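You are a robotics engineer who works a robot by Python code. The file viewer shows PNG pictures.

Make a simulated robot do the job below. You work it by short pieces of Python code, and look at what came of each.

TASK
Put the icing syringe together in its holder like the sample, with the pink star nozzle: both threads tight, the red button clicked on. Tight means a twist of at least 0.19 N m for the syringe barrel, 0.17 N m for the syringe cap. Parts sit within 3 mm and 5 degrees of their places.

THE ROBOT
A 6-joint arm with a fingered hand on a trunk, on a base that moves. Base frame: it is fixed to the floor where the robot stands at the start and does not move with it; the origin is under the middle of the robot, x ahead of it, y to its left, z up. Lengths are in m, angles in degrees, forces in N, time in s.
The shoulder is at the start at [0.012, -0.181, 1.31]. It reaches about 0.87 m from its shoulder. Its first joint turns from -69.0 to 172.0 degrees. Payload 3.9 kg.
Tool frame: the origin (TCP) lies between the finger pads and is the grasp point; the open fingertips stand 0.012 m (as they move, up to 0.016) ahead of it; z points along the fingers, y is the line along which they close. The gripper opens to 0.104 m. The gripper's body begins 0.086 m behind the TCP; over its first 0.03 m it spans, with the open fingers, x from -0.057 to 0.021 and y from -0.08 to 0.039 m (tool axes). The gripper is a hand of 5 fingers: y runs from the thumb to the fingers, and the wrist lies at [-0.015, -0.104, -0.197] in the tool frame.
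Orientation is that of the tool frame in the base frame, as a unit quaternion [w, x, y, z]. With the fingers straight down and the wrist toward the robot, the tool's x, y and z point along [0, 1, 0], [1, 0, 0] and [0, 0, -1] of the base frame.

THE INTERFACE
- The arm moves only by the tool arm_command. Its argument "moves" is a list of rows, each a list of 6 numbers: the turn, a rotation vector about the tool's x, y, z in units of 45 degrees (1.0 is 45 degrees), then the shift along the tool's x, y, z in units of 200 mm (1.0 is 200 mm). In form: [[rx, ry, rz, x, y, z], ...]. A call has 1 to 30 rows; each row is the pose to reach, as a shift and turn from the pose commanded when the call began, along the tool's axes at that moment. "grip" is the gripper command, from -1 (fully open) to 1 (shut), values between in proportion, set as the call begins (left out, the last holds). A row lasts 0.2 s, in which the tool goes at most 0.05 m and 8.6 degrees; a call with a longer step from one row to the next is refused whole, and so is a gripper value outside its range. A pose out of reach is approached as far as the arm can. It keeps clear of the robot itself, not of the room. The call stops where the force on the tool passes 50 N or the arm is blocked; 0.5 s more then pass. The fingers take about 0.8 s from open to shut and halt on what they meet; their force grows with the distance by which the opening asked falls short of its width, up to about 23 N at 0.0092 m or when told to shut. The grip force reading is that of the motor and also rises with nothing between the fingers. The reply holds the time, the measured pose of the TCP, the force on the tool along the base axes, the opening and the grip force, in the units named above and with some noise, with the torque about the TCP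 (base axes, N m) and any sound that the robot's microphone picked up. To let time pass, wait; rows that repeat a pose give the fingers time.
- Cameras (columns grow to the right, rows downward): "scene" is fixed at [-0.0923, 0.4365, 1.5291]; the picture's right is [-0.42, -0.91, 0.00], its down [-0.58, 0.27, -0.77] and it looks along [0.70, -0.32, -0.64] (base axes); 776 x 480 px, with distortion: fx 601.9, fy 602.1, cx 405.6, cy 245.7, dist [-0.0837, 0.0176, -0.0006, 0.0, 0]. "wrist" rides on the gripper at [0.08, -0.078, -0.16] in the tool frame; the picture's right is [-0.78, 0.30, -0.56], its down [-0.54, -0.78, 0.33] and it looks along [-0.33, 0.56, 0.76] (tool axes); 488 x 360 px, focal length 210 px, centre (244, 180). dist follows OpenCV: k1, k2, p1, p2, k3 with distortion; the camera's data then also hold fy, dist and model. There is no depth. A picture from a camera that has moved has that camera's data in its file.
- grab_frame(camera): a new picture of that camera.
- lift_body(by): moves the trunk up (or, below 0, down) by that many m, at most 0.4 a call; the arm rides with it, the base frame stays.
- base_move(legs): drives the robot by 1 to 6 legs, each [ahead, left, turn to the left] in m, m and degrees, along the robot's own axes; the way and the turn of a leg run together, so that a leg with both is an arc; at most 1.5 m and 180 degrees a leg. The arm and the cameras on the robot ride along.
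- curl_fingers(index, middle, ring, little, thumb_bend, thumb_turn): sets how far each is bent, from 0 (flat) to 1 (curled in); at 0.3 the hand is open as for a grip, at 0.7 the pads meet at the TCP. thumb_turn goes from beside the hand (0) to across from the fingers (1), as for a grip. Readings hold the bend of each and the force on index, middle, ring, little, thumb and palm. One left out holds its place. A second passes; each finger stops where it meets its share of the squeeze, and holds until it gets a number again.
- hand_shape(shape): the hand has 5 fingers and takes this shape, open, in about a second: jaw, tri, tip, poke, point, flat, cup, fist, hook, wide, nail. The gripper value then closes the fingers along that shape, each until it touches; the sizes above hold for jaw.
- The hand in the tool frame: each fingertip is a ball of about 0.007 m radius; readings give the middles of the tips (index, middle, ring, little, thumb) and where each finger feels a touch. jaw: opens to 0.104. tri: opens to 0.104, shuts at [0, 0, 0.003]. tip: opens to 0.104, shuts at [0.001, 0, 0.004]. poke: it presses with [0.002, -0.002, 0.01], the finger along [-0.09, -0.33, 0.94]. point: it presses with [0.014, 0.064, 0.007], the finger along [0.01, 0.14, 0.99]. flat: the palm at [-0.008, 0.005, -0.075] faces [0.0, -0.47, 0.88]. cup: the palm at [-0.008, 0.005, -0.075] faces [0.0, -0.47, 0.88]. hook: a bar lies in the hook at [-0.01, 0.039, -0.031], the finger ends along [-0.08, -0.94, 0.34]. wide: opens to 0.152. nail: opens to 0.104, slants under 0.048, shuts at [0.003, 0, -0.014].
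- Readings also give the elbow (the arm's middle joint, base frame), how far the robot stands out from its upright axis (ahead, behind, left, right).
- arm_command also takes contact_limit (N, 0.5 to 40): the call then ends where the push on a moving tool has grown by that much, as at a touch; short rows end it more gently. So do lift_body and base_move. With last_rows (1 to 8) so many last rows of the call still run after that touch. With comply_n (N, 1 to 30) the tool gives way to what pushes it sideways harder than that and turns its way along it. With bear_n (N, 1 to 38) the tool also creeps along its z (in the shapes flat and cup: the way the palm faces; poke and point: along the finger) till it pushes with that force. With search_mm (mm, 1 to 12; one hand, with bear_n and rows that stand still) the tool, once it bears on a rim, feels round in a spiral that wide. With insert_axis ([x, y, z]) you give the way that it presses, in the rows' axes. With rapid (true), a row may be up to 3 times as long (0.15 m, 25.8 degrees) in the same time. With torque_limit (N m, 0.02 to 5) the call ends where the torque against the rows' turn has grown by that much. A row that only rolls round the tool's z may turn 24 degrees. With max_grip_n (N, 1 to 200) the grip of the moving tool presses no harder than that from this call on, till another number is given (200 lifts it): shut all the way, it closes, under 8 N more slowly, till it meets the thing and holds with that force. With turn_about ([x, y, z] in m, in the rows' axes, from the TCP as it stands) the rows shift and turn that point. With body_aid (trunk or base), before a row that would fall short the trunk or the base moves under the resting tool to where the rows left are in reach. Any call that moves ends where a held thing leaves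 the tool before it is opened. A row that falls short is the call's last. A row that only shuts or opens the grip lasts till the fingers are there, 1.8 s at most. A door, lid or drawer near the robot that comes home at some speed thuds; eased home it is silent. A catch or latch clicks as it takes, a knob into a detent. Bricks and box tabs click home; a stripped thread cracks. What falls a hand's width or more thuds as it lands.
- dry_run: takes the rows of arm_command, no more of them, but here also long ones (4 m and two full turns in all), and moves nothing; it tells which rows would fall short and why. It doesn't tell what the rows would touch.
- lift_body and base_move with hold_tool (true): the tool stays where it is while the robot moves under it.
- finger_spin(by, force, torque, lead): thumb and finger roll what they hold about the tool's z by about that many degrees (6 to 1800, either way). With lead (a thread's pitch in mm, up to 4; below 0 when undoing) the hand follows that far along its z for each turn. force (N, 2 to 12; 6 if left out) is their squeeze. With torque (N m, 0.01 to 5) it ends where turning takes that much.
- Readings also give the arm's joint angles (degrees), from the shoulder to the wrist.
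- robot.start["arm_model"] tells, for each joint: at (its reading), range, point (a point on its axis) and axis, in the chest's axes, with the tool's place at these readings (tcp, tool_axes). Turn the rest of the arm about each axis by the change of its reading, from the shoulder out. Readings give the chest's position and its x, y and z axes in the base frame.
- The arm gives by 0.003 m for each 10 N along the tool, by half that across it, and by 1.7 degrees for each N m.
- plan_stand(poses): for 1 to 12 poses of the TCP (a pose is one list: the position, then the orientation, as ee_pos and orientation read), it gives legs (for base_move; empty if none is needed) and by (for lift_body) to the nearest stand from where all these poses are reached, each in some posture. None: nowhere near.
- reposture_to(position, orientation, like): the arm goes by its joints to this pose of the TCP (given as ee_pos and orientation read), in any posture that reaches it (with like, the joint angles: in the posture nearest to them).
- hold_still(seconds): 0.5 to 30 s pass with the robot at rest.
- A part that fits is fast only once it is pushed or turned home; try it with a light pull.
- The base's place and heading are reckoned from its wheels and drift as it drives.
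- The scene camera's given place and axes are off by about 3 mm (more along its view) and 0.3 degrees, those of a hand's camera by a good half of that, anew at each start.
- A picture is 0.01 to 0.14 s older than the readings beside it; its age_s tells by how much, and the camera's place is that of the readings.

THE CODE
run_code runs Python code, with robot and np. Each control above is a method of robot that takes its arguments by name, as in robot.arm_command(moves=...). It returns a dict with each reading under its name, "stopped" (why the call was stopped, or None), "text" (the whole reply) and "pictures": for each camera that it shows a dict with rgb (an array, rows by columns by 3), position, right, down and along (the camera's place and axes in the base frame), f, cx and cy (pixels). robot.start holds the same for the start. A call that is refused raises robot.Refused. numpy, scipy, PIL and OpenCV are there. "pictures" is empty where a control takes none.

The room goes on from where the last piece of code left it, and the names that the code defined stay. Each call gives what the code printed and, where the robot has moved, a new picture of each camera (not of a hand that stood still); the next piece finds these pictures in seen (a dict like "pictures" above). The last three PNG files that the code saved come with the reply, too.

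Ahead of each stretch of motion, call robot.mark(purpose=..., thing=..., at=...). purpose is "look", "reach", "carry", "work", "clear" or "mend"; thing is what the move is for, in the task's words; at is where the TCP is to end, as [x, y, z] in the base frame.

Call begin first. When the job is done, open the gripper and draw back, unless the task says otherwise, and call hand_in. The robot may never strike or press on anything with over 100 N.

Request:
begin()

```text
The code runs in /workdir/runs/start0.
time_s: 0.0
ee_pos: [0.3877, -0.1836, 1.065]
orientation: [0.0, 0.707, 0.707, 0.001]
force: [0.2, 0.2, -0.9]
wrist_torque: [0.03, -0.01, -0.01]
opening: 0.1035
grasp_force: 0.0
shape: jaw
bend: [0.3, 0.3, 0.3, 0.3, 0.3, 0.97]
finger forces: [0.0, 0.1, 0.1, 0.0, 0.1, 0.0]
fingertips: [[0.0059, 0.0581, 0.0029], [-0.0112, 0.0594, 0.0043], [-0.0285, 0.0581, -0.0003], [-0.0429, 0.057, -0.0194], [0.0, -0.0596, 0.0019]]
joint angles: [-36.5, 145.6, 0.0, 143.9, 13.8, -41.3, 136.1]
elbow: [0.1987, -0.3678, 1.5114]
trunk travel left (down, up): [-0.412, 0.045]
robot x, y, heading: [-0.001, -0.0003, -0.0]
stands out: [0.465, 0.284, 0.284, 0.447]
chest position: [-0.0267, -0.0035, 1.3106]
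chest axes: [[1.0, 0.0, -0.0069], [0.0, 1.0, 0.0027], [0.0069, -0.0027, 1.0]]
at 0 s; pictures: scene, wrist
```

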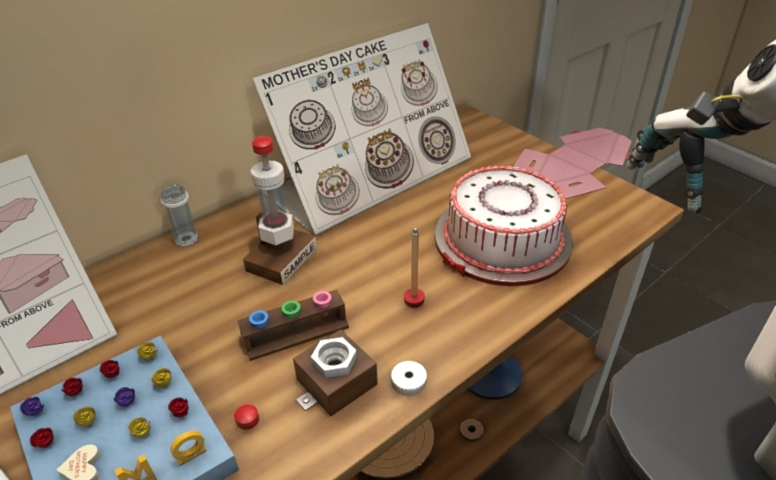

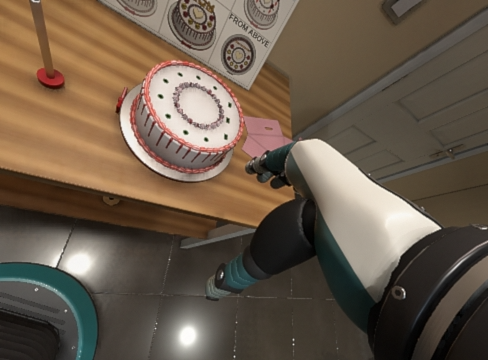

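```python
import numpy as np, cv2, json
from PIL import Image
print(robot.start.keys())
for k,v in robot.start.items():
    if k not in ('pictures','text'):
        print(k, v)
P=robot.start['pictures']
for k,v in P.items():
    print(k,{a:(b if a!='rgb' else b.shape) for a,b in v.items()})
sc=P['scene']['rgb']
def crop(img,x0,y0,x1,y1,s,name):
    c=img[y0:y1,x0:x1]
    c=cv2.resize(c,None,fx=s,fy=s,interpolation=cv2.INTER_CUBIC)
    Image.fromarray(c).save(name)
crop(sc,140,120,340,300,5,'a.png')
crop(sc,220,210,450,440,5,'b.png')
crop(sc,0,0,776,480,2,'c.png')
```

```text
dict_keys(['stopped', 'text', 'time_s', 'ee_pos', 'orientation', 'force', 'wrist_torque', 'opening', 'grasp_force', 'shape', 'bend', 'finger forces', 'fingertips', 'joint angles', 'elbow', 'trunk travel left (down, up)', 'robot x, y, heading', 'stands out', 'chest position', 'chest axes', 'pictures', 'arm_model'])
stopped None
time_s 0.0
ee_pos [0.3877, -0.1836, 1.065]
orientation [0.0, 0.707, 0.707, 0.001]
force [0.2, 0.2, -0.9]
wrist_torque [0.03, -0.01, -0.01]
opening 0.1035
grasp_force 0.0
shape jaw
bend [0.3, 0.3, 0.3, 0.3, 0.3, 0.97]
finger forces [0.0, 0.1, 0.1, 0.0, 0.1, 0.0]
fingertips [[0.0059, 0.0581, 0.0029], [-0.0112, 0.0594, 0.0043], [-0.0285, 0.0581, -0.0003], [-0.0429, 0.057, -0.0194], [0.0, -0.0596, 0.0019]]
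joint angles [-36.5, 145.6, 0.0, 143.9, 13.8, -41.3, 136.1]
elbow [0.1987, -0.3678, 1.5114]
trunk travel left (down, up) [-0.412, 0.045]
robot x, y, heading [-0.001, -0.0003, -0.0]
stands out [0.465, 0.284, 0.284, 0.447]
chest position [-0.0267, -0.0035, 1.3106]
chest axes [[1.0, 0.0, -0.0069], [0.0, 1.0, 0.0027], [0.0069, -0.0027, 1.0]]
arm_model {'at': [-36.53, 145.58, 0.0, 143.87, 13.83, -41.33, 136.09], 'range': [[-66.0, 170.0], [-23.0, 147.0], [0.0, 0.0], [2.0, 144.0], [-164.0, 164.0], [-115.0, 115.0], [-172.0, 172.0]], 'point': [[0.0392, -0.108, 0.0014], [0.0392, -0.1777, 0.0016], [0.0879, -0.2336, 0.0676], [0.2255, -0.3642, 0.2038], [0.2611, -0.3301, 0.1151], [0.3111, -0.192, -0.042], [0.3445, -0.1921, -0.0857]], 'axis': [[0.0, -1.0, 0.0027], [-0.804, 0.0016, 0.5947], [0.0, 0.0, 0.0], [0.3362, 0.8261, 0.4522], [0.0778, 0.4541, -0.8875], [0.5508, 0.7224, 0.418], [0.6072, -0.0033, -0.7945]], 'slides': [False, False, False, False, False, False, False], 'tcp': [0.4169, -0.1778, -0.2386], 'tool_axes': [[-0.0002, 1.0, -0.0043], [1.0, 0.0003, 0.0068], [0.0068, -0.0043, -1.0]]}
scene {'position': array([-0.0923,  0.4365,  1.5291]), 'right': array([-0.4185, -0.9082,  0.    ]), 'down': array([-0.581 ,  0.2677, -0.7686]), 'along': array([ 0.698 , -0.3217, -0.6397]), 'f': 601.9, 'cx': 405.6, 'cy': 245.7, 'fy': 602.1, 'dist': array([-0.0837,  0.0176, -0.0006,  0.    ,  0.    ]), 'model': 'radial', 'age_s': 0.11, 'rgb': (480, 776, 3)}
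wrist {'position': array([ 0.3111, -0.1049,  1.2264]), 'right': array([ 0.2972, -0.7766,  0.5555]), 'down': array([-0.7773, -0.5346, -0.3315]), 'along': array([ 0.5545, -0.3333, -0.7626]), 'f': 209.9, 'cx': 244.0, 'cy': 180.0, 'age_s': 0.086, 'rgb': (360, 488, 3)}
at 0 s; pictures: a.png, b.png, c.png
```

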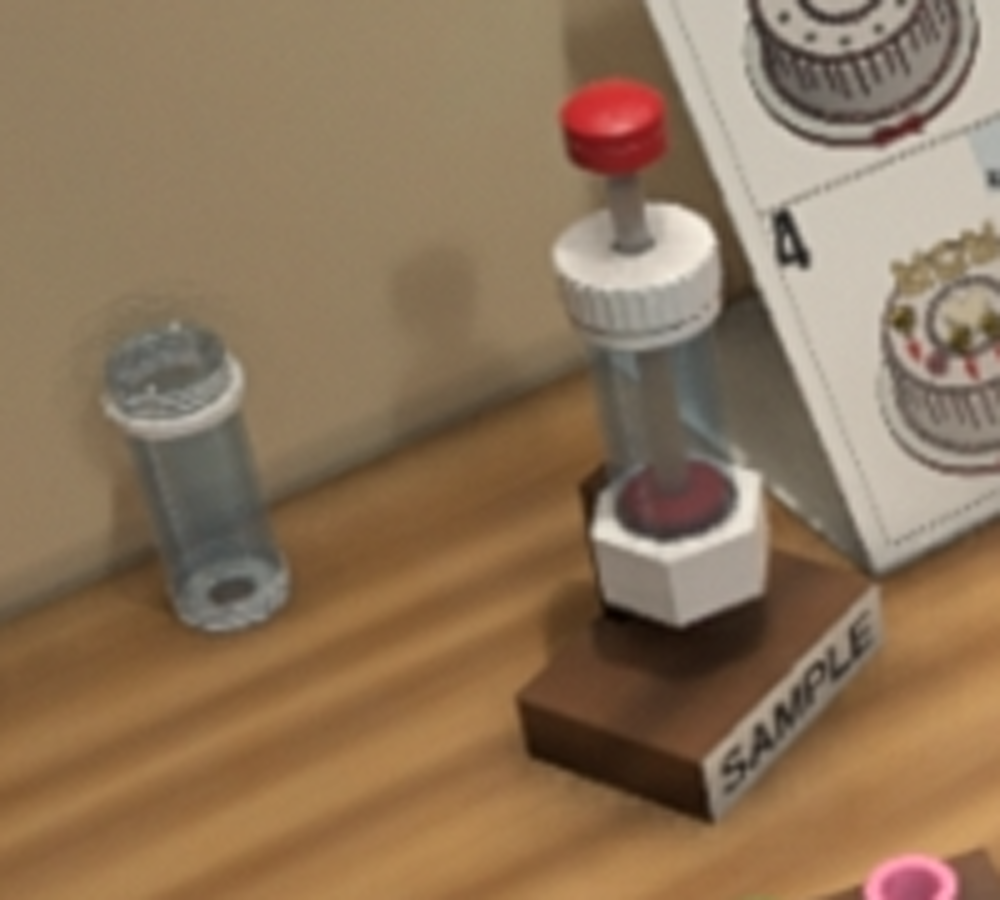

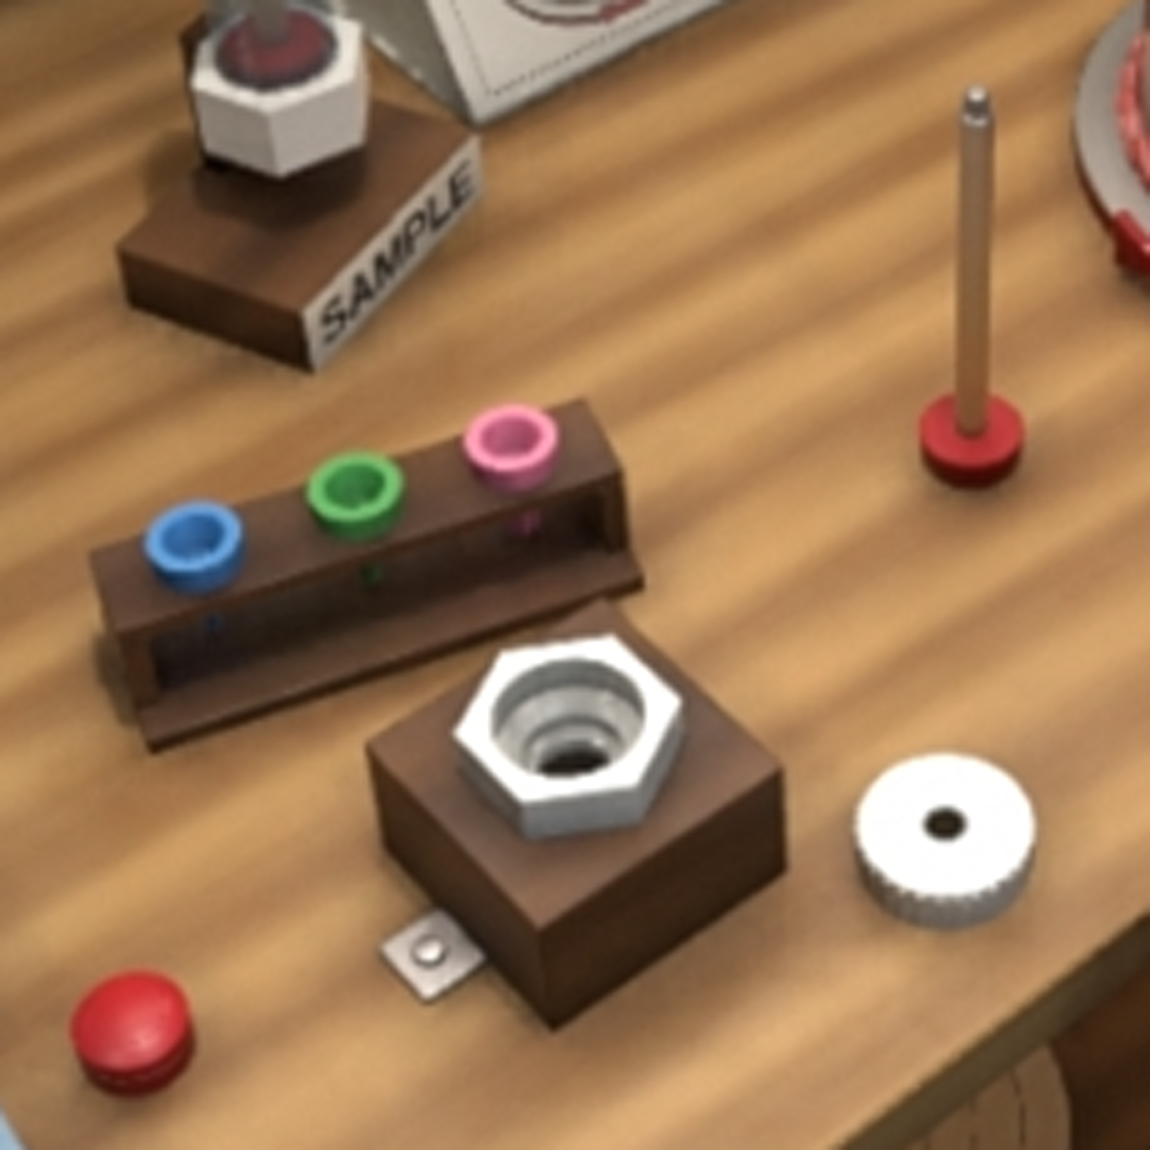

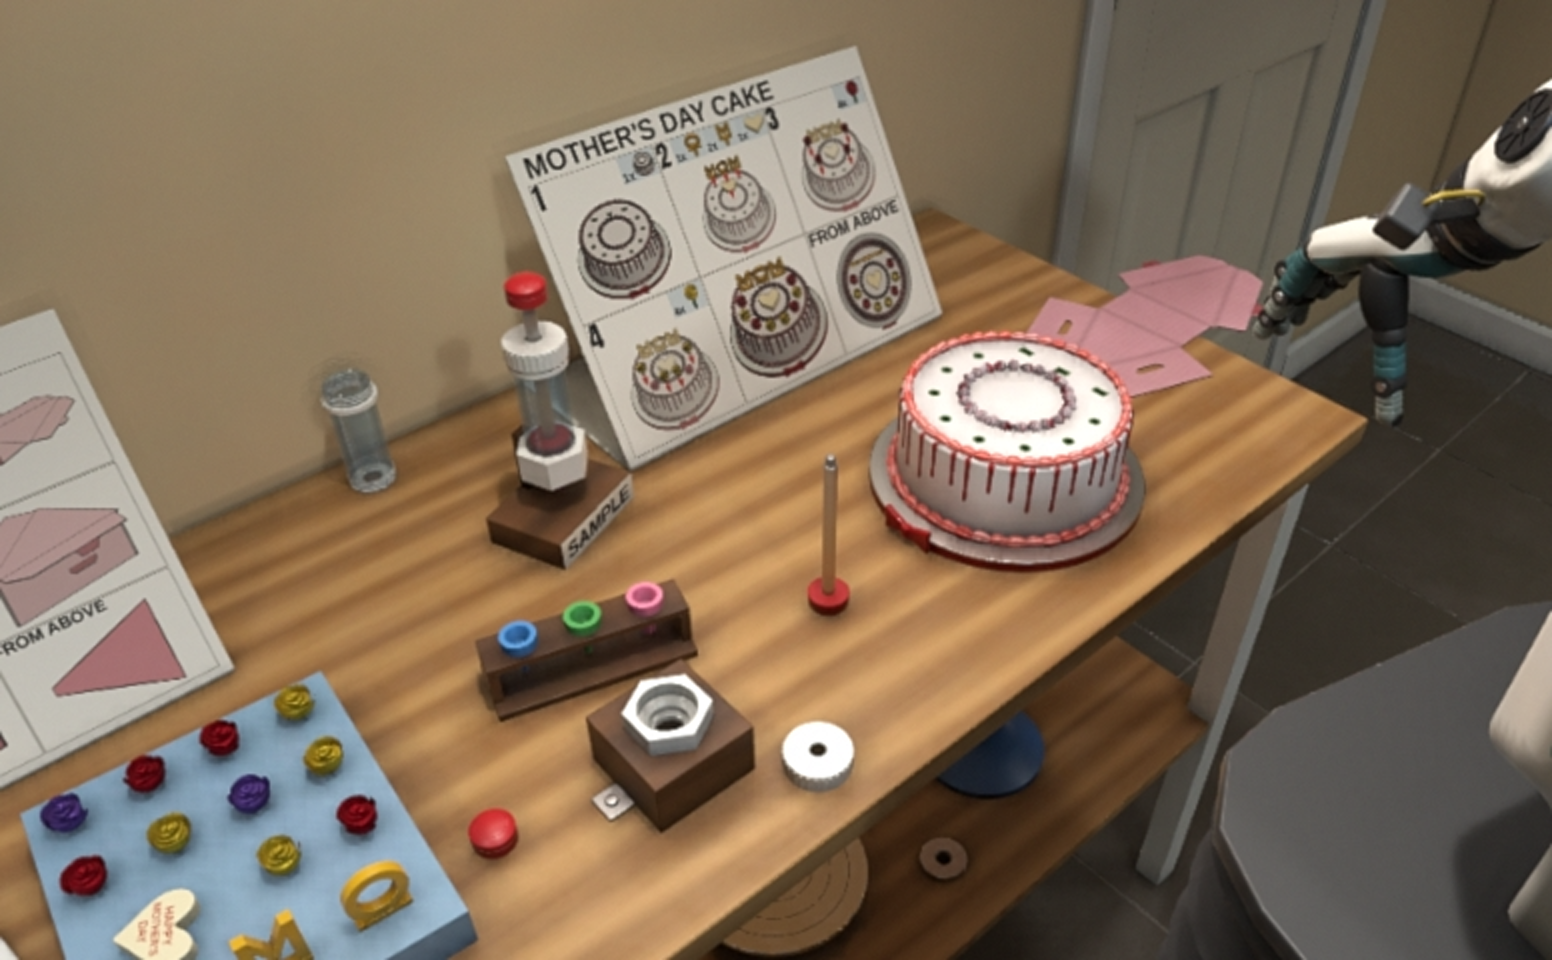

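```python
from scipy.spatial.transform import Rotation as Rot
def grab(cam,n=1):
    ims=[];p=None
    for i in range(n):
        r=robot.grab_frame(camera=cam)
        p=r['pictures'][cam]
        ims.append(p['rgb'].astype(np.float32))
    p=dict(p); p['rgb']=np.clip(np.mean(ims,0)+.5,0,255).astype(np.uint8); p['avg']=np.mean(ims,0)
    return p
def camR(c): return np.array([c['right'],c['down'],c['along']],float)
def Kd(c):
    K=np.array([[c['f'],0,c['cx']],[0,c.get('fy',c['f']),c['cy']],[0,0,1]],float)
    d=np.array(c.get('dist',np.zeros(5)),float)
    return K,d
def proj(c,X):
    X=np.atleast_2d(np.array(X,float))
    Y=(X-np.array(c['position']))@camR(c).T
    K,d=Kd(c)
    x=Y[:,0]/Y[:,2];y=Y[:,1]/Y[:,2];r2=x*x+y*y
    k=1+d[0]*r2+d[1]*r2**2+d[4]*r2**3
    xd=x*k+2*d[2]*x*y+d[3]*(r2+2*x*x); yd=y*k+d[2]*(r2+2*y*y)+2*d[3]*x*y
    return np.stack([K[0,0]*xd+K[0,2],K[1,1]*yd+K[1,2]],1)
def ray(c,uv):
    K,d=Kd(c)
    p=cv2.undistortPointsIter(np.array([[uv]],float),K,d,None,None,(cv2.TERM_CRITERIA_COUNT|cv2.TERM_CRITERIA_EPS,50,1e-10))[0,0]
    v=np.linalg.inv(camR(c))@np.array([p[0],p[1],1.]); return v/np.linalg.norm(v)
def onz(c,uv,z):
    v=ray(c,uv);o=np.array(c['position']);return o+v*(z-o[2])/v[2]
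def tri(obs):
    A=np.zeros((3,3));b=np.zeros(3)
    for c,uv in obs:
        v=ray(c,uv);M=np.eye(3)-np.outer(v,v);A+=M;b+=M@np.array(c['position'])
    X=np.linalg.solve(A,b)
    return X,[np.round(proj(c,X)[0]-np.array(uv),2) for c,uv in obs]
S0=grab('scene',12); W0=grab('wrist',8)
print(robot.grab_frame(camera='scene')['time_s'] if 'time_s' in robot.grab_frame(camera='scene') else '')
def zoom(c,x0,y0,x1,y1,s,name,pts=None,grid=True,curves=None,gamma=1.0):
    img=c['rgb'] if isinstance(c,dict) else c
    x0=max(0,int(x0));y0=max(0,int(y0));x1=min(img.shape[1],int(x1));y1=min(img.shape[0],int(y1))
    im=cv2.resize(img[y0:y1,x0:x1],None,fx=s,fy=s,interpolation=cv2.INTER_CUBIC)
    if gamma!=1.0: im=(255*(im/255.)**gamma).astype(np.uint8)
    im=np.ascontiguousarray(im)
    T=lambda u,v:((u-x0+.5)*s-.5,(v-y0+.5)*s-.5)
    if grid:
        st=10 if (x1-x0)<150 else 20
        for u in range((x0//st+1)*st,x1,st):
            X=int(T(u,0)[0]);cv2.line(im,(X,0),(X,8),(255,255,0),1);cv2.putText(im,str(u),(X-12,22),0,.4,(255,255,0),1)
        for v in range((y0//st+1)*st,y1,st):
            Y=int(T(0,v)[1]);cv2.line(im,(0,Y),(8,Y),(255,255,0),1);cv2.putText(im,str(v),(10,Y+4),0,.4,(255,255,0),1)
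    if pts is not None:
        for u,v in pts:
            X,Y=T(u,v);cv2.drawMarker(im,(int(round(X)),int(round(Y))),(0,255,255),cv2.MARKER_CROSS,9,1)
    if curves is not None:
        for cu in curves:
            q=np.array([T(u,v) for u,v in cu]);cv2.polylines(im,[np.round(q*16).astype(np.int32)],False,(0,255,0),1,cv2.LINE_AA,4)
    Image.fromarray(im).save(name)
    return im
zoom(W0,0,0,160,130,7,'a.png')
zoom(S0,380,215,480,315,10,'b.png')
zoom(W0,100,0,310,200,5,'c.png')
```

```text
at 0 s; pictures: a.png, b.png, c.png
```

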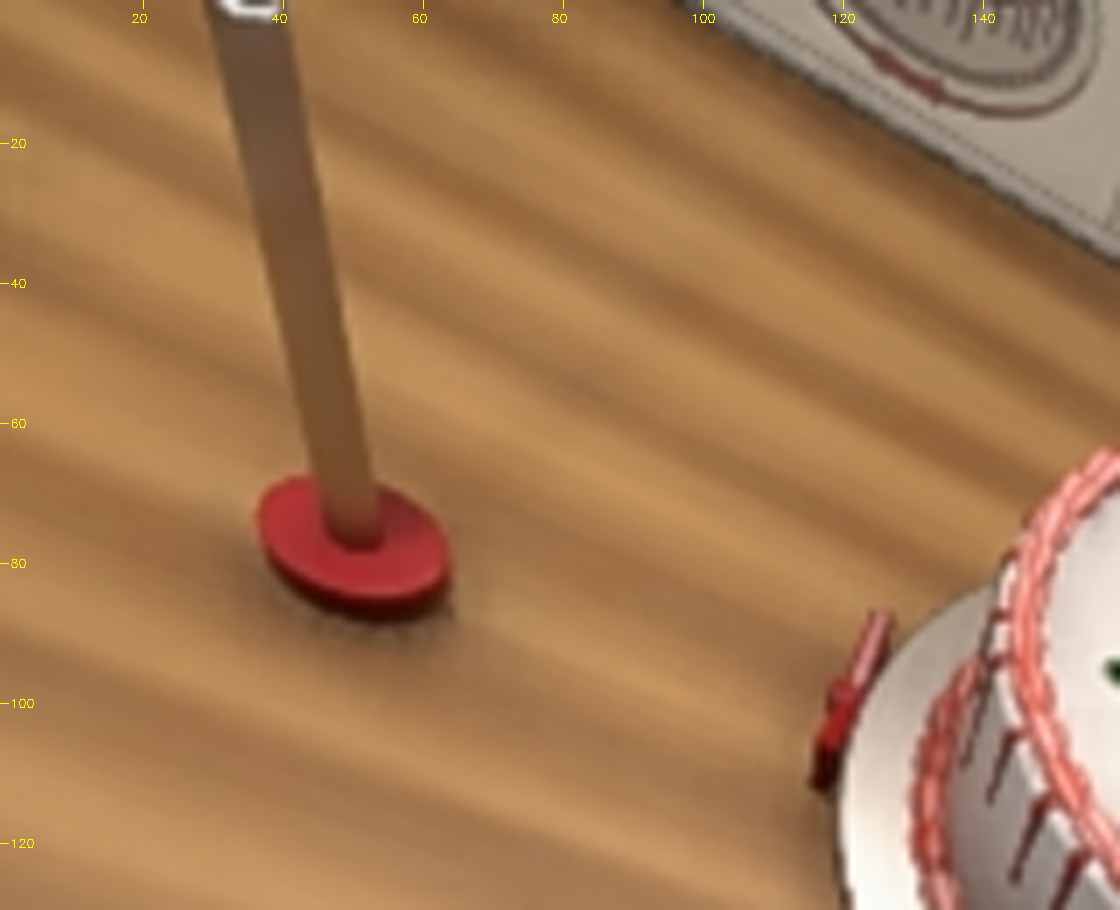

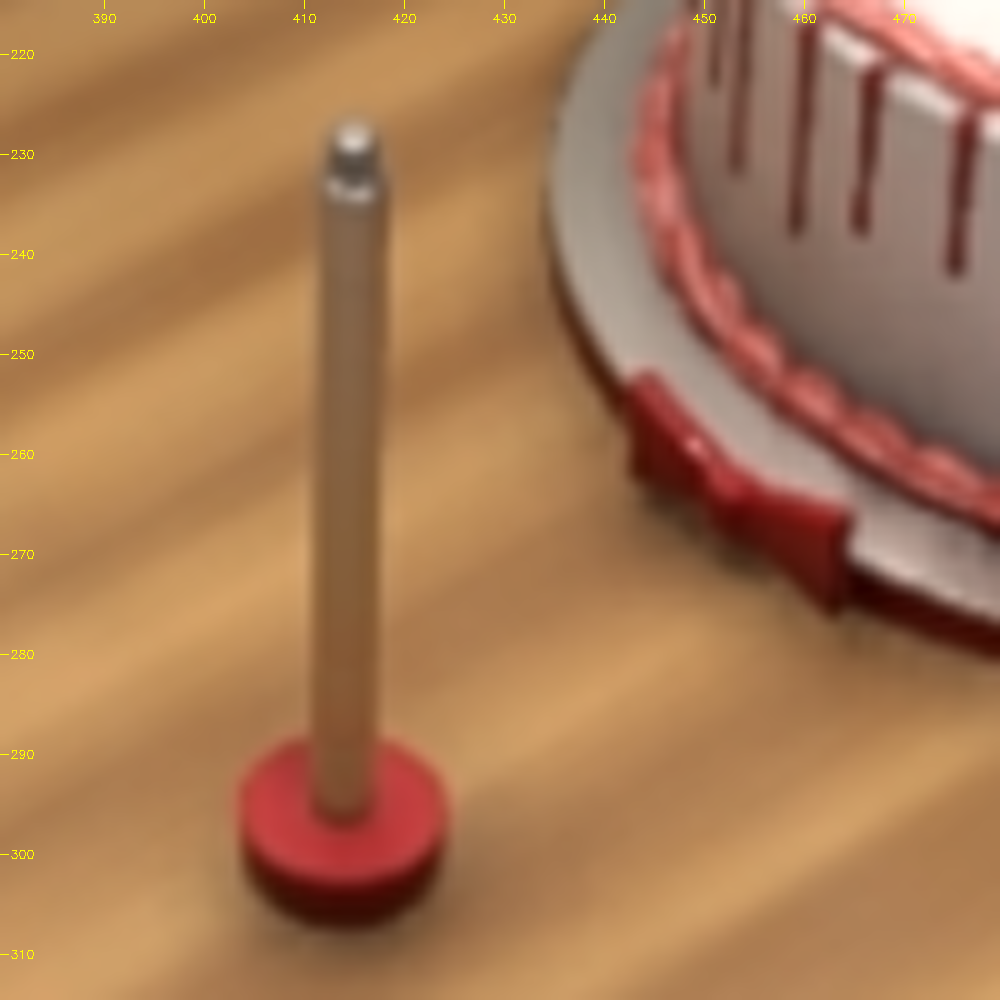

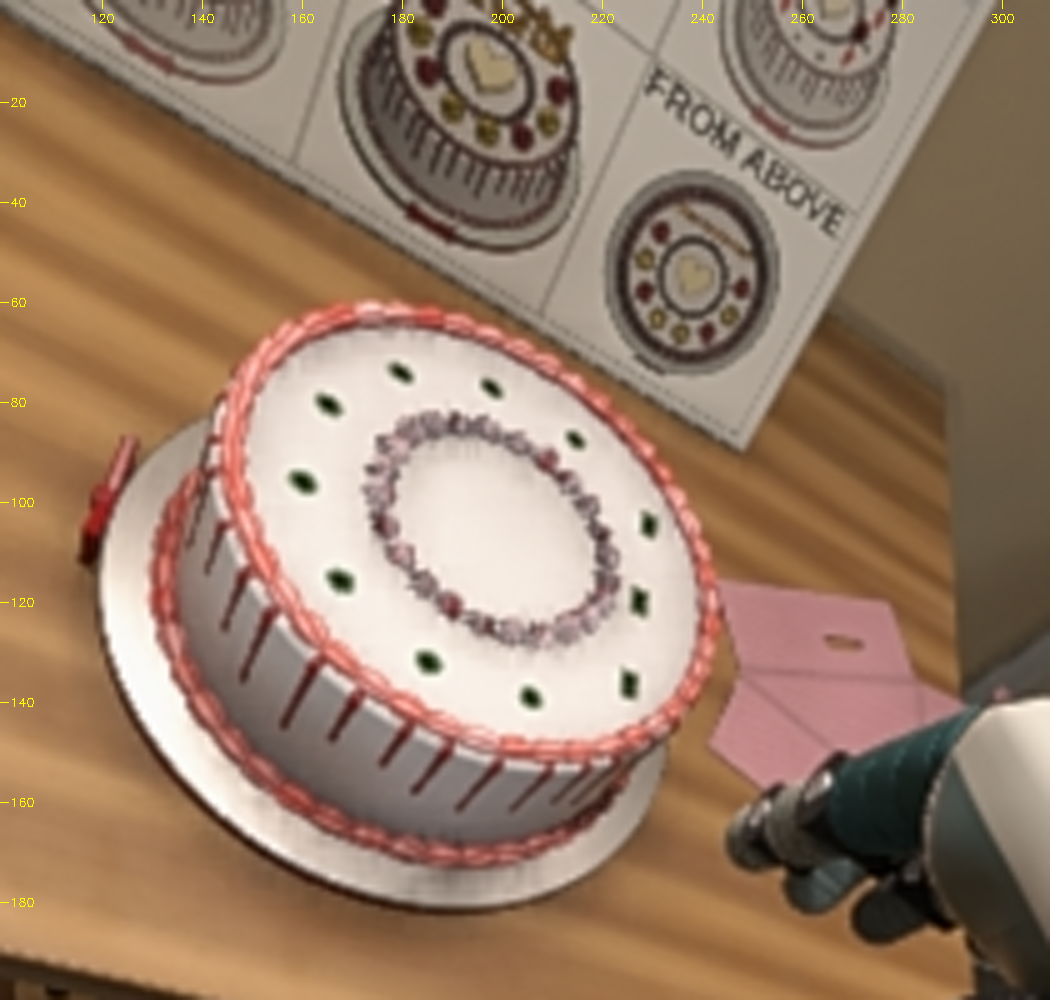

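```python
print(tri([(S0,(413.8,295.3)),(W0,(50.0,76.3))]))
print(tri([(S0,(414.8,232.5)),(W0,(35.0,0.0))]))
print('card corner',tri([(S0,(470.5,157.5)),(W0,(248.2,89.8))]))
zoom(S0,440,150,580,260,7,'a.png')
zoom(S0,285,325,385,425,10,'b.png')
zoom(S0,230,280,360,370,8,'c.png')
```

```text
(array([0.54793907, 0.12637278, 0.83017894]), [array([0.1 , 0.16]), array([ 0.05, -0.18])])
(array([0.54868859, 0.12569444, 0.96194664]), [array([0.07, 0.17]), array([ 0.07, -0.23])])
card corner (array([ 0.90640025, -0.18416878,  0.81871228]), [array([-0.15, -0.87]), array([-0.42,  0.51])])
at 0 s; pictures: a.png, b.png, c.png
```

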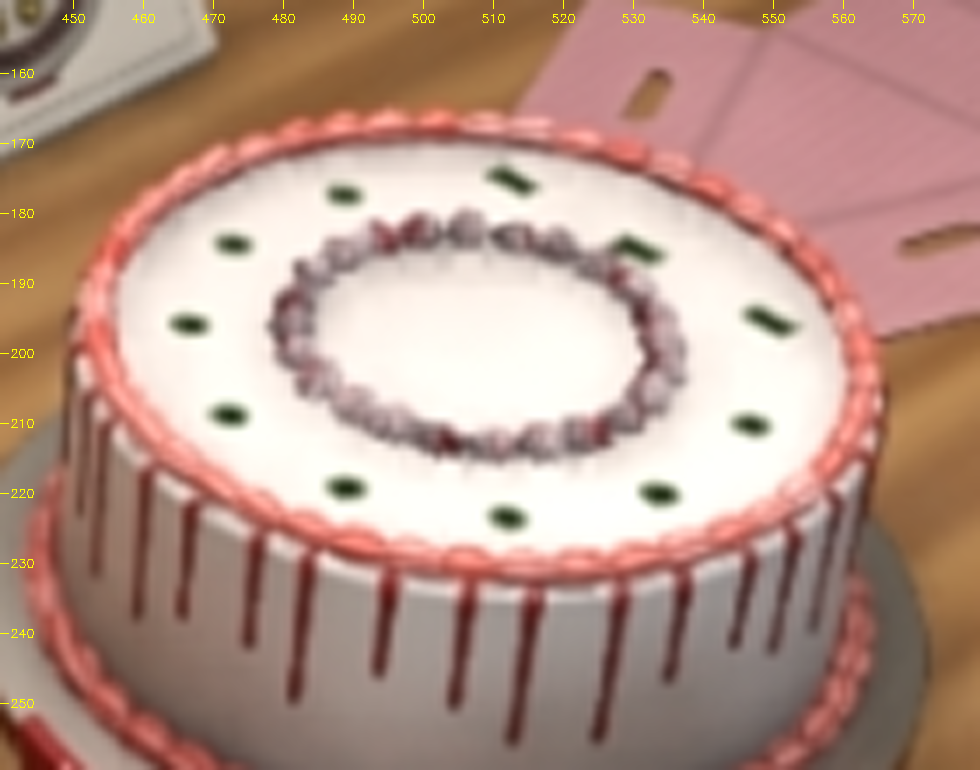

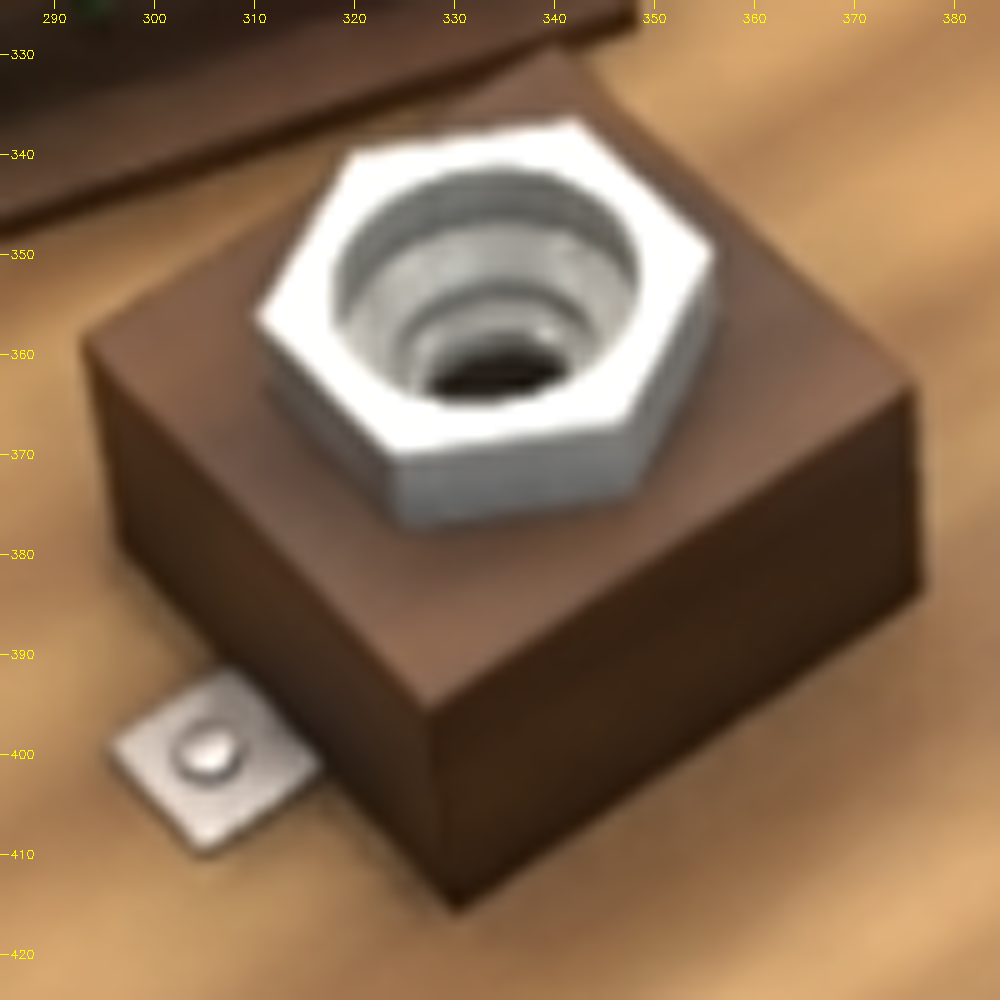

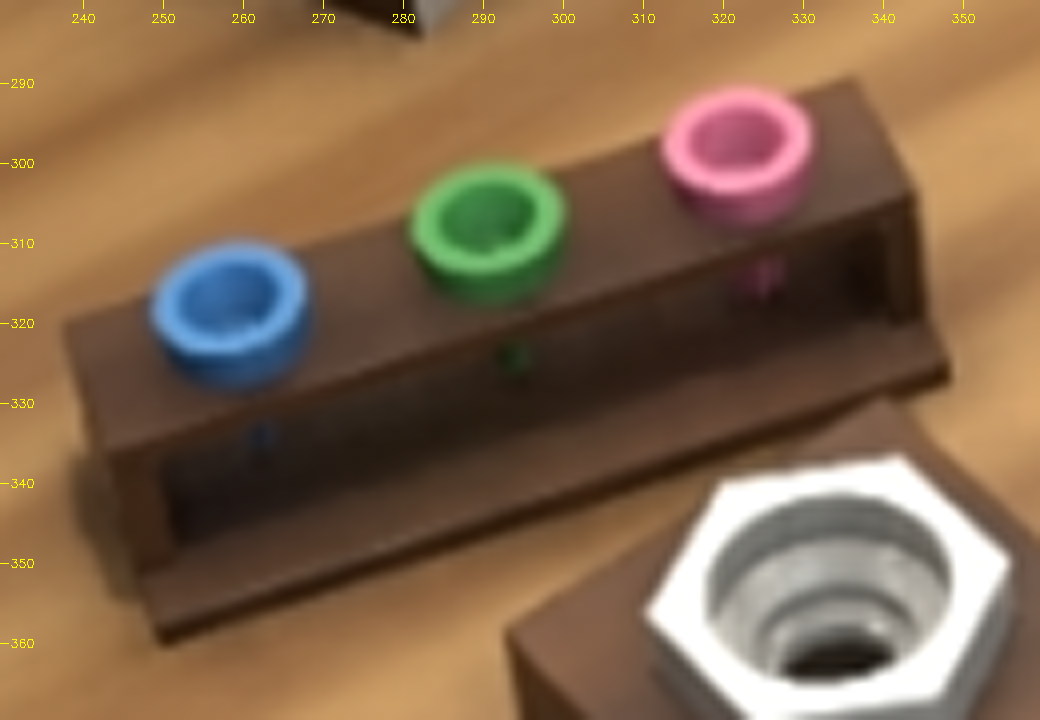

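```python
ZT=0.82
np.set_printoptions(precision=4,suppress=True)
def height(c,uvb,uvt,zb):
    B=onz(c,uvb,zb)
    zs=np.linspace(zb-0.05,zb+.35,4001)
    p=proj(c,np.c_[np.full_like(zs,B[0]),np.full_like(zs,B[1]),zs])
    e=np.linalg.norm(p-np.array(uvt),axis=1);i=e.argmin()
    return B,round(zs[i],4),round(e[i],2)
print('holder')
for b,t in [((330.3,416),(327.3,395.5)),((377.3,383.8),(376.3,363)),((296.5,379.5),(292.7,358.7))]:
    print(height(S0,b,t,ZT))
dots=[((488.7,177.3),(214.5,87.3)),((472.8,184.4),(197.7,77)),((466.5,195.8),(179.7,74)),((472.2,208.8),(165.1,80.2)),((489,219.1),(160.1,95.8)),((512,223.4),(167.5,115.6)),((533.7,220),(185,131.9)),((546.8,210.2),(205.6,138.9)),((549.4,195.4),(225.3,136.3)),((512.6,175.3),(229.2,104.3))]
for a,b in dots: print(tri([(S0,a),(W0,b)]))
zoom(S0,150,170,220,255,12,'a.png')
zoom(S0,235,125,325,285,6,'b.png')
im1=zoom(S0,383,353,433,403,10,'c.png');im2=zoom(S0,222,392,272,442,10,'c.png')
Image.fromarray(np.hstack([im1,im2])).save('c.png')
```

```text
holder
(array([0.3907, 0.3286, 0.82  ]), np.float64(0.8671), np.float64(0.03))
(array([0.4146, 0.2481, 0.82  ]), np.float64(0.8672), np.float64(0.06))
(array([0.4706, 0.3527, 0.82  ]), np.float64(0.8671), np.float64(0.22))
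(array([ 0.7002, -0.0995,  0.9102]), [array([-0.08, -0.27]), array([-0.13,  0.21])])
(array([ 0.6923, -0.0609,  0.9096]), [array([-0.05, -0.16]), array([-0.08,  0.13])])
(array([ 0.6654, -0.0326,  0.9094]), [array([-0.04, -0.1 ]), array([-0.05,  0.09])])
(array([ 0.6267, -0.0222,  0.9098]), [array([-0.08, -0.2 ]), array([-0.09,  0.19])])
(array([ 0.5889, -0.0337,  0.9095]), [array([-0.06, -0.12]), array([-0.05,  0.12])])
(array([ 0.5625, -0.0631,  0.9092]), [array([-0.03, -0.06]), array([-0.02,  0.06])])
(array([ 0.5552, -0.1021,  0.9092]), [array([-0.06, -0.09]), array([-0.04,  0.1 ])])
(array([ 0.5697, -0.1393,  0.9089]), [array([-0.12, -0.18]), array([-0.07,  0.18])])
(array([ 0.6056, -0.1703,  0.9086]), [array([-0.12, -0.21]), array([-0.09,  0.19])])
(array([ 0.6884, -0.1447,  0.9095]), [array([-0.09, -0.28]), array([-0.14,  0.22])])
at 0 s; pictures: a.png, b.png, c.png
```

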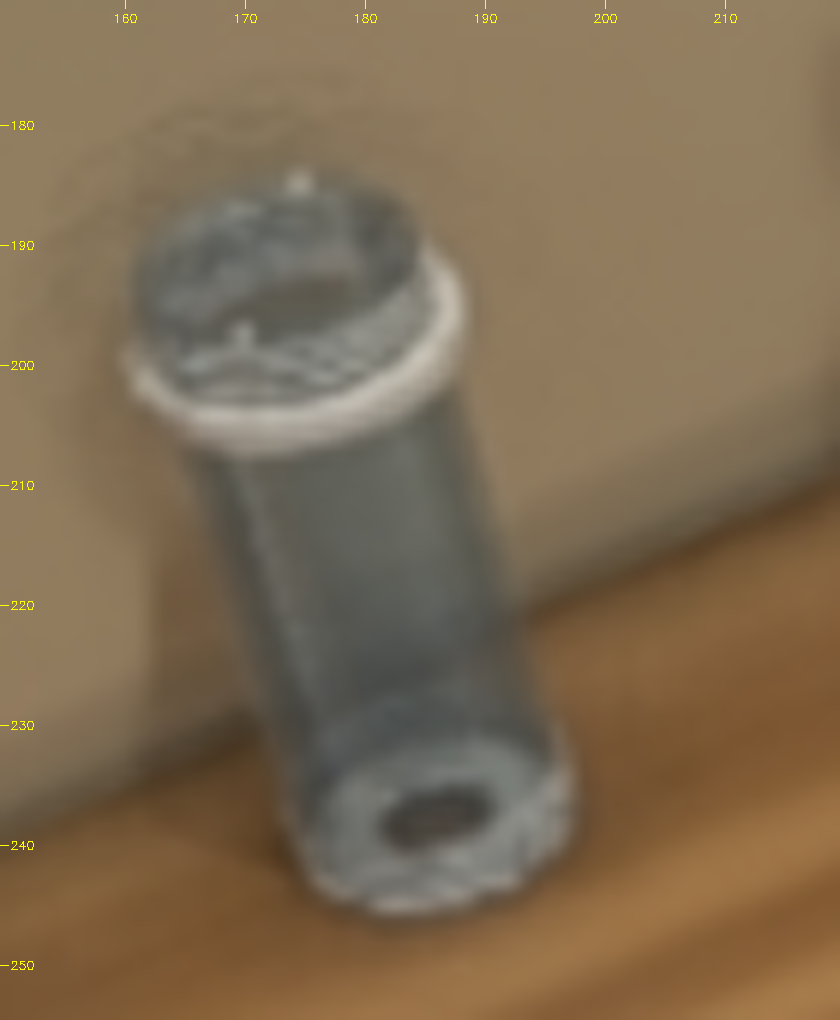

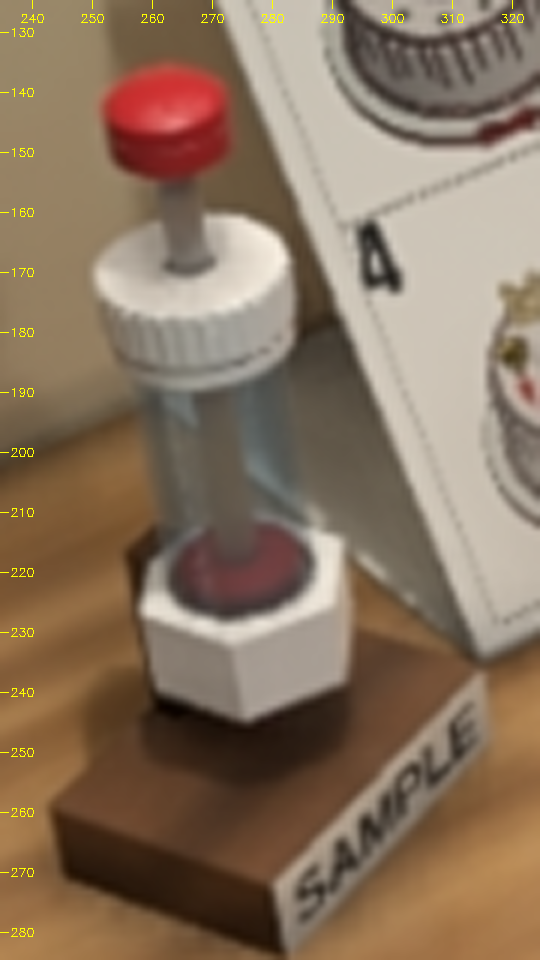

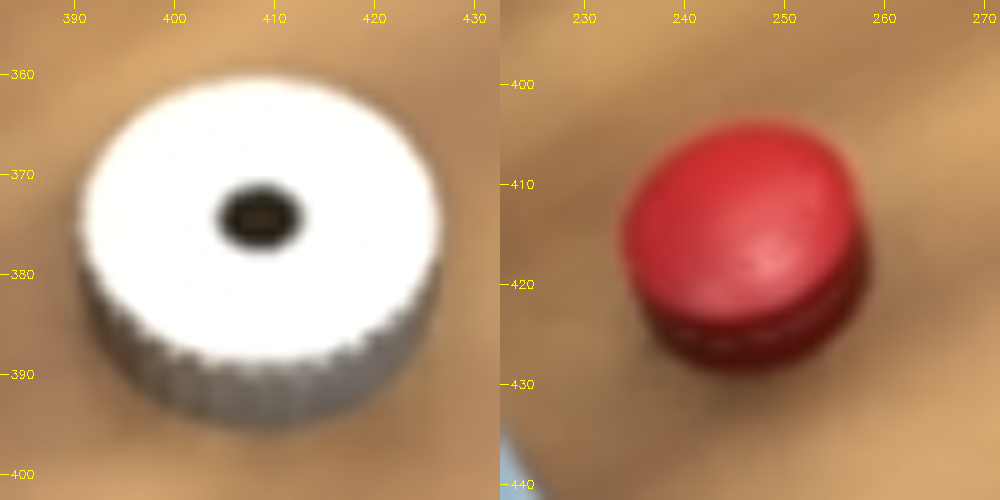

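```python
from scipy.optimize import least_squares
def circ(c,cen,r,n=72,R=None):
    t=np.linspace(0,2*np.pi,n)
    Pp=np.c_[r*np.cos(t),r*np.sin(t),0*t]
    if R is not None: Pp=Pp@R.T
    return proj(c,Pp+np.array(cen))
def fitcirc(c,uvs,z):
    Pp=np.array([onz(c,u,z)[:2] for u in uvs])
    f=lambda p:np.linalg.norm(Pp-p[:2],axis=1)-p[2]
    s=least_squares(f,[*Pp.mean(0),0.01]);return np.array([s.x[0],s.x[1],z]),s.x[2],np.abs(s.fun).max()
hexuv=[(319.7,340),(342.3,336.5),(355.8,349.8),(347,366.5),(323.7,370.2),(310.2,356.4)]
top=[(327.3,395.5),(376.3,363),(340.3,329),(292.7,358.7)]
T=np.array([onz(S0,u,0.8671) for u in top]);print(T,T.mean(0))
for z in (0.880,0.883,0.886):
    print(fitcirc(S0,hexuv,z))
print(height(S0,(324.5,377.7),(323.7,370.2),0.8671),height(S0,(348.3,374),(347,366.5),0.8671))
print('nut bore',fitcirc(S0,[(318,355),(348.7,352),(334,341),(332,365.2),(322,345),(345,360)],0.883))
print('cap')
for z in (0.834,0.836,0.838):
    print(fitcirc(S0,[(390.7,375),(426.6,375),(408.5,360),(409,389),(396,364.3),(421,364)],z), onz(S0,(408.6,374.4),z))
print('cap bottom',fitcirc(S0,[(409,395.8),(392,386),(425,386),(399,393),(419,393)],0.82))
print('hole',fitcirc(S0,[(404.2,374.3),(413,374.3),(408.6,370.8),(408.6,378)],0.836))
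print('button top')
for z in (0.83,0.834,0.838):
    print(fitcirc(S0,[(233.7,416),(257.3,412.5),(247,403.7),(244,423.7),(238,407),(253,420)],z))
print('button bot',fitcirc(S0,[(245,429.3),(236,424),(258.5,420),(252,427.5),(240,428)],0.82))
print('barrel bot',fitcirc(S0,[(184,246),(174,241),(197.5,237),(193,243.5),(178,245)],0.82))
print('barrel hole',onz(S0,(186,237.7),0.822))
print(height(S0,(185.5,238.5),(172.5,191.5),0.82),height(S0,(185.5,238.5),(174,197),0.82))
print('rack',height(S0,(250,360.3),(242.5,336),0.82), height(S0,(348.5,327),(344,304),0.82))
for z in (0.86,0.87,0.88,0.89):
    print(z,fitcirc(S0,[(312.5,298),(331,296.5),(322.5,290.4),(321,304)],z),[onz(S0,u,z-0.01) for u in [(237.5,320),(242.5,336),(344,304),(336.3,289)]])
print([onz(S0,u,0.82) for u in [(250,360.3),(348.5,327)]])
```

```text
[[0.3907 0.3286 0.8671]
 [0.4146 0.248  0.8671]
 [0.4957 0.2718 0.8671]
 [0.4705 0.3524 0.8671]] [0.4429 0.3002 0.8671]
(array([0.4463, 0.2995, 0.88  ]), np.float64(0.03194354207296768), np.float64(0.00020175387528914568))
(array([0.4438, 0.3002, 0.883 ]), np.float64(0.031795905921035546), np.float64(0.000200821412448135))
(array([0.4413, 0.3008, 0.886 ]), np.float64(0.031648269769103746), np.float64(0.00019988894964310944))
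(array([0.4203, 0.3223, 0.8671]), np.float64(0.8833), np.float64(0.28)) (array([0.4128, 0.2904, 0.8671]), np.float64(0.8834), np.float64(0.54))
nut bore (array([0.444, 0.3  , 0.883]), np.float64(0.021610111671934214), np.float64(0.0005044913163371086))
cap
(array([0.4014, 0.2041, 0.834 ]), np.float64(0.026008600426570442), np.float64(0.000191106054318161)) [0.4012 0.2044 0.834 ]
(array([0.4   , 0.2048, 0.836 ]), np.float64(0.025933766300750324), np.float64(0.00019055618793284435)) [0.3997 0.205  0.836 ]
(array([0.3986, 0.2054, 0.838 ]), np.float64(0.02585893217491794), np.float64(0.00019000632150327143)) [0.3983 0.2057 0.838 ]
cap bottom (array([0.3995, 0.2051, 0.82  ]), np.float64(0.02517864406656877), np.float64(0.000429027685950923))
hole (array([0.3998, 0.205 , 0.836 ]), np.float64(0.006401672915656941), np.float64(7.873646922339737e-05))
button top
(array([0.4355, 0.4354, 0.83  ]), np.float64(0.016217780508696832), np.float64(0.00018695670590304983))
(array([0.4325, 0.4354, 0.834 ]), np.float64(0.016124988172791663), np.float64(0.0001858870063633604))
(array([0.4294, 0.4354, 0.838 ]), np.float64(0.016032195836886528), np.float64(0.0001848173068266859))
button bot (array([0.4327, 0.4355, 0.82  ]), np.float64(0.016013065481201207), np.float64(0.00013749672502805232))
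barrel bot (array([0.8737, 0.448 , 0.82  ]), np.float64(0.02179541303944194), np.float64(0.0006904913861034458))
barrel hole [0.874  0.4475 0.822 ]
(array([0.8747, 0.4488, 0.82  ]), np.float64(0.9271), np.float64(0.84)) (array([0.8747, 0.4488, 0.82  ]), np.float64(0.9152), np.float64(0.73))
rack (array([0.5342, 0.4064, 0.82  ]), np.float64(0.8753), np.float64(1.05)) (array([0.5362, 0.2467, 0.82  ]), np.float64(0.8722), np.float64(2.39))
0.86 (array([0.578 , 0.2734, 0.86  ]), np.float64(0.01491062533895168), np.float64(0.00034210643426789596)) [array([0.5944, 0.4063, 0.85  ]), array([0.5585, 0.4068, 0.85  ]), array([0.5586, 0.2439, 0.85  ]), array([0.596 , 0.2434, 0.85  ])]
0.87 (array([0.568 , 0.2759, 0.87  ]), np.float64(0.014687779346764148), np.float64(0.0003369935024054582)) [array([0.5843, 0.4068, 0.86  ]), array([0.5489, 0.4073, 0.86  ]), array([0.549 , 0.2467, 0.86  ]), array([0.5858, 0.2462, 0.86  ])]
0.88 (array([0.5579, 0.2783, 0.88  ]), np.float64(0.01446493335457638), np.float64(0.00033188057051591544)) [array([0.5742, 0.4072, 0.87  ]), array([0.5394, 0.4077, 0.87  ]), array([0.5394, 0.2496, 0.87  ]), array([0.5757, 0.2491, 0.87  ])]
0.89 (array([0.5479, 0.2807, 0.89  ]), np.float64(0.014242087362389126), np.float64(0.00032676763867388325)) [array([0.564 , 0.4076, 0.88  ]), array([0.5298, 0.4081, 0.88  ]), array([0.5298, 0.2524, 0.88  ]), array([0.5656, 0.2519, 0.88  ])]
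[array([0.5342, 0.4064, 0.82  ]), array([0.5362, 0.2467, 0.82  ])]
at 0 s; pictures: none, as the robot has not moved
```

```python
print('front edge',[onz(S0,u,ZT) for u in [(683,210),(600,263),(500,330),(400,417),(345,470)]])
print('back edge',[onz(S0,u,ZT) for u in [(150,237.5),(200,218),(218,210),(100,263),(467,104)]])
print('leg foot',onz(S0,(578,441),0),onz(S0,(569,433),0),onz(S0,(586,435),0))
print('sample',[onz(S0,u,ZT) for u in [(282,283.5),(245,270.5),(316,247)]])
print('card',[onz(S0,u,ZT) for u in [(315,234),(470.5,157.5)]],'card2',onz(S0,(117,335),ZT))
print('foam',[onz(S0,u,ZT) for u in [(238,470)]],height(S0,(238,472),(235,455),ZT),onz(S0,(160,337),0.85))
zs=np.linspace(.82,.88,61);p=proj(S0,np.c_[0*zs+.56,0*zs+.278,zs]);print(np.c_[zs,p][::5])
def Rdown(yaw):  # yaw: turn about base z (ccw from above) from the default
    return Rot.from_euler('z',yaw,degrees=True).as_matrix()@np.array([[0,1,0],[1,0,0],[0,0,-1.]])
def quat(R):
    q=Rot.from_matrix(R).as_quat();return [q[3],q[0],q[1],q[2]]
def Rq(q): return Rot.from_quat([q[1],q[2],q[3],q[0]]).as_matrix()
def pose(p,R): return [float(x) for x in list(p)+quat(R)]
tests={'nozzle':[pose((.56,.278,.875),Rdown(0))],
'holder':[pose((.443,.3,.89),Rdown(0)),pose((.443,.3,1.06),Rdown(0))],
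'barrel0':[pose((.874,.448,.92),Rdown(0))],
'barrel45':[pose((.874,.448,.92),Rdown(45))],
'barrel90':[pose((.874,.448,.92),Rdown(90))],
'barrel-45':[pose((.874,.448,.92),Rdown(-45))],
'all':[pose((.874,.448,.92),Rdown(30)),pose((.56,.278,.875),Rdown(30)),pose((.443,.3,.89),Rdown(30)),pose((.443,.3,1.06),Rdown(30))]}
for k,v in tests.items():
    try:
        r=robot.plan_stand(poses=v);print(k,r['text'] if r else r)
    except Exception as e: print(k,e)
```

```text
front edge [array([ 0.549 , -0.4764,  0.82  ]), array([ 0.4913, -0.2167,  0.82  ]), array([0.4297, 0.0316, 0.82  ]), array([0.3492, 0.2415, 0.82  ]), array([0.3054, 0.3389, 0.82  ])]
back edge [array([0.9067, 0.5111, 0.82  ]), array([0.9282, 0.4121, 0.82  ]), array([0.9398, 0.3741, 0.82  ]), array([0.869, 0.605, 0.82 ]), array([ 1.135 , -0.3039,  0.82  ])]
leg foot [ 0.5663 -0.4156 -0.    ] [ 0.5997 -0.408   0.    ] [ 0.5724 -0.449   0.    ]
sample [array([0.6781, 0.3154, 0.82  ]), array([0.7379, 0.366 , 0.82  ]), array([0.7471, 0.2313, 0.82  ])]
card [array([0.7845, 0.221 , 0.82  ]), array([ 0.9012, -0.1815,  0.82  ])] card2 [0.6718 0.59   0.82  ]
foam [array([0.3616, 0.4651, 0.82  ])] (array([0.3588, 0.4658, 0.82  ]), np.float64(0.8585), np.float64(3.01)) [0.6081 0.5226 0.85  ]
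[[  0.82   324.9335 322.9787]
 [  0.825  324.6582 320.8314]
 [  0.83   324.3811 318.6692]
 [  0.835  324.1024 316.492 ]
 [  0.84   323.8219 314.2996]
 [  0.845  323.5396 312.0919]
 [  0.85   323.2556 309.8688]
 [  0.855  322.9698 307.6301]
 [  0.86   322.6822 305.3756]
 [  0.865  322.3928 303.1053]
 [  0.87   322.1016 300.8188]
 [  0.875  321.8086 298.5162]
 [  0.88   321.5137 296.1973]]
nozzle legs: [[0.0, 0.225, 0.0], [0.0, 0.0, 15.0]]
by: 0.0
holder legs: [[-0.075, 0.15, 0.0], [0.0, 0.0, 30.0]]
by: 0.0
barrel0 legs: [[0.15, 0.3, 0.0], [0.0, 0.0, 30.0]]
by: -0.3
barrel45 legs: [[0.15, 0.225, 0.0], [0.0, 0.0, 60.0]]
by: -0.3
barrel90 legs: [[0.15, 0.225, 0.0], [0.0, 0.0, 60.0]]
by: -0.3
barrel-45 legs: [[0.15, 0.225, 0.0], [0.0, 0.0, 60.0]]
by: -0.3
all legs: None
by: None
at 0 s; pictures: scene, wrist
```

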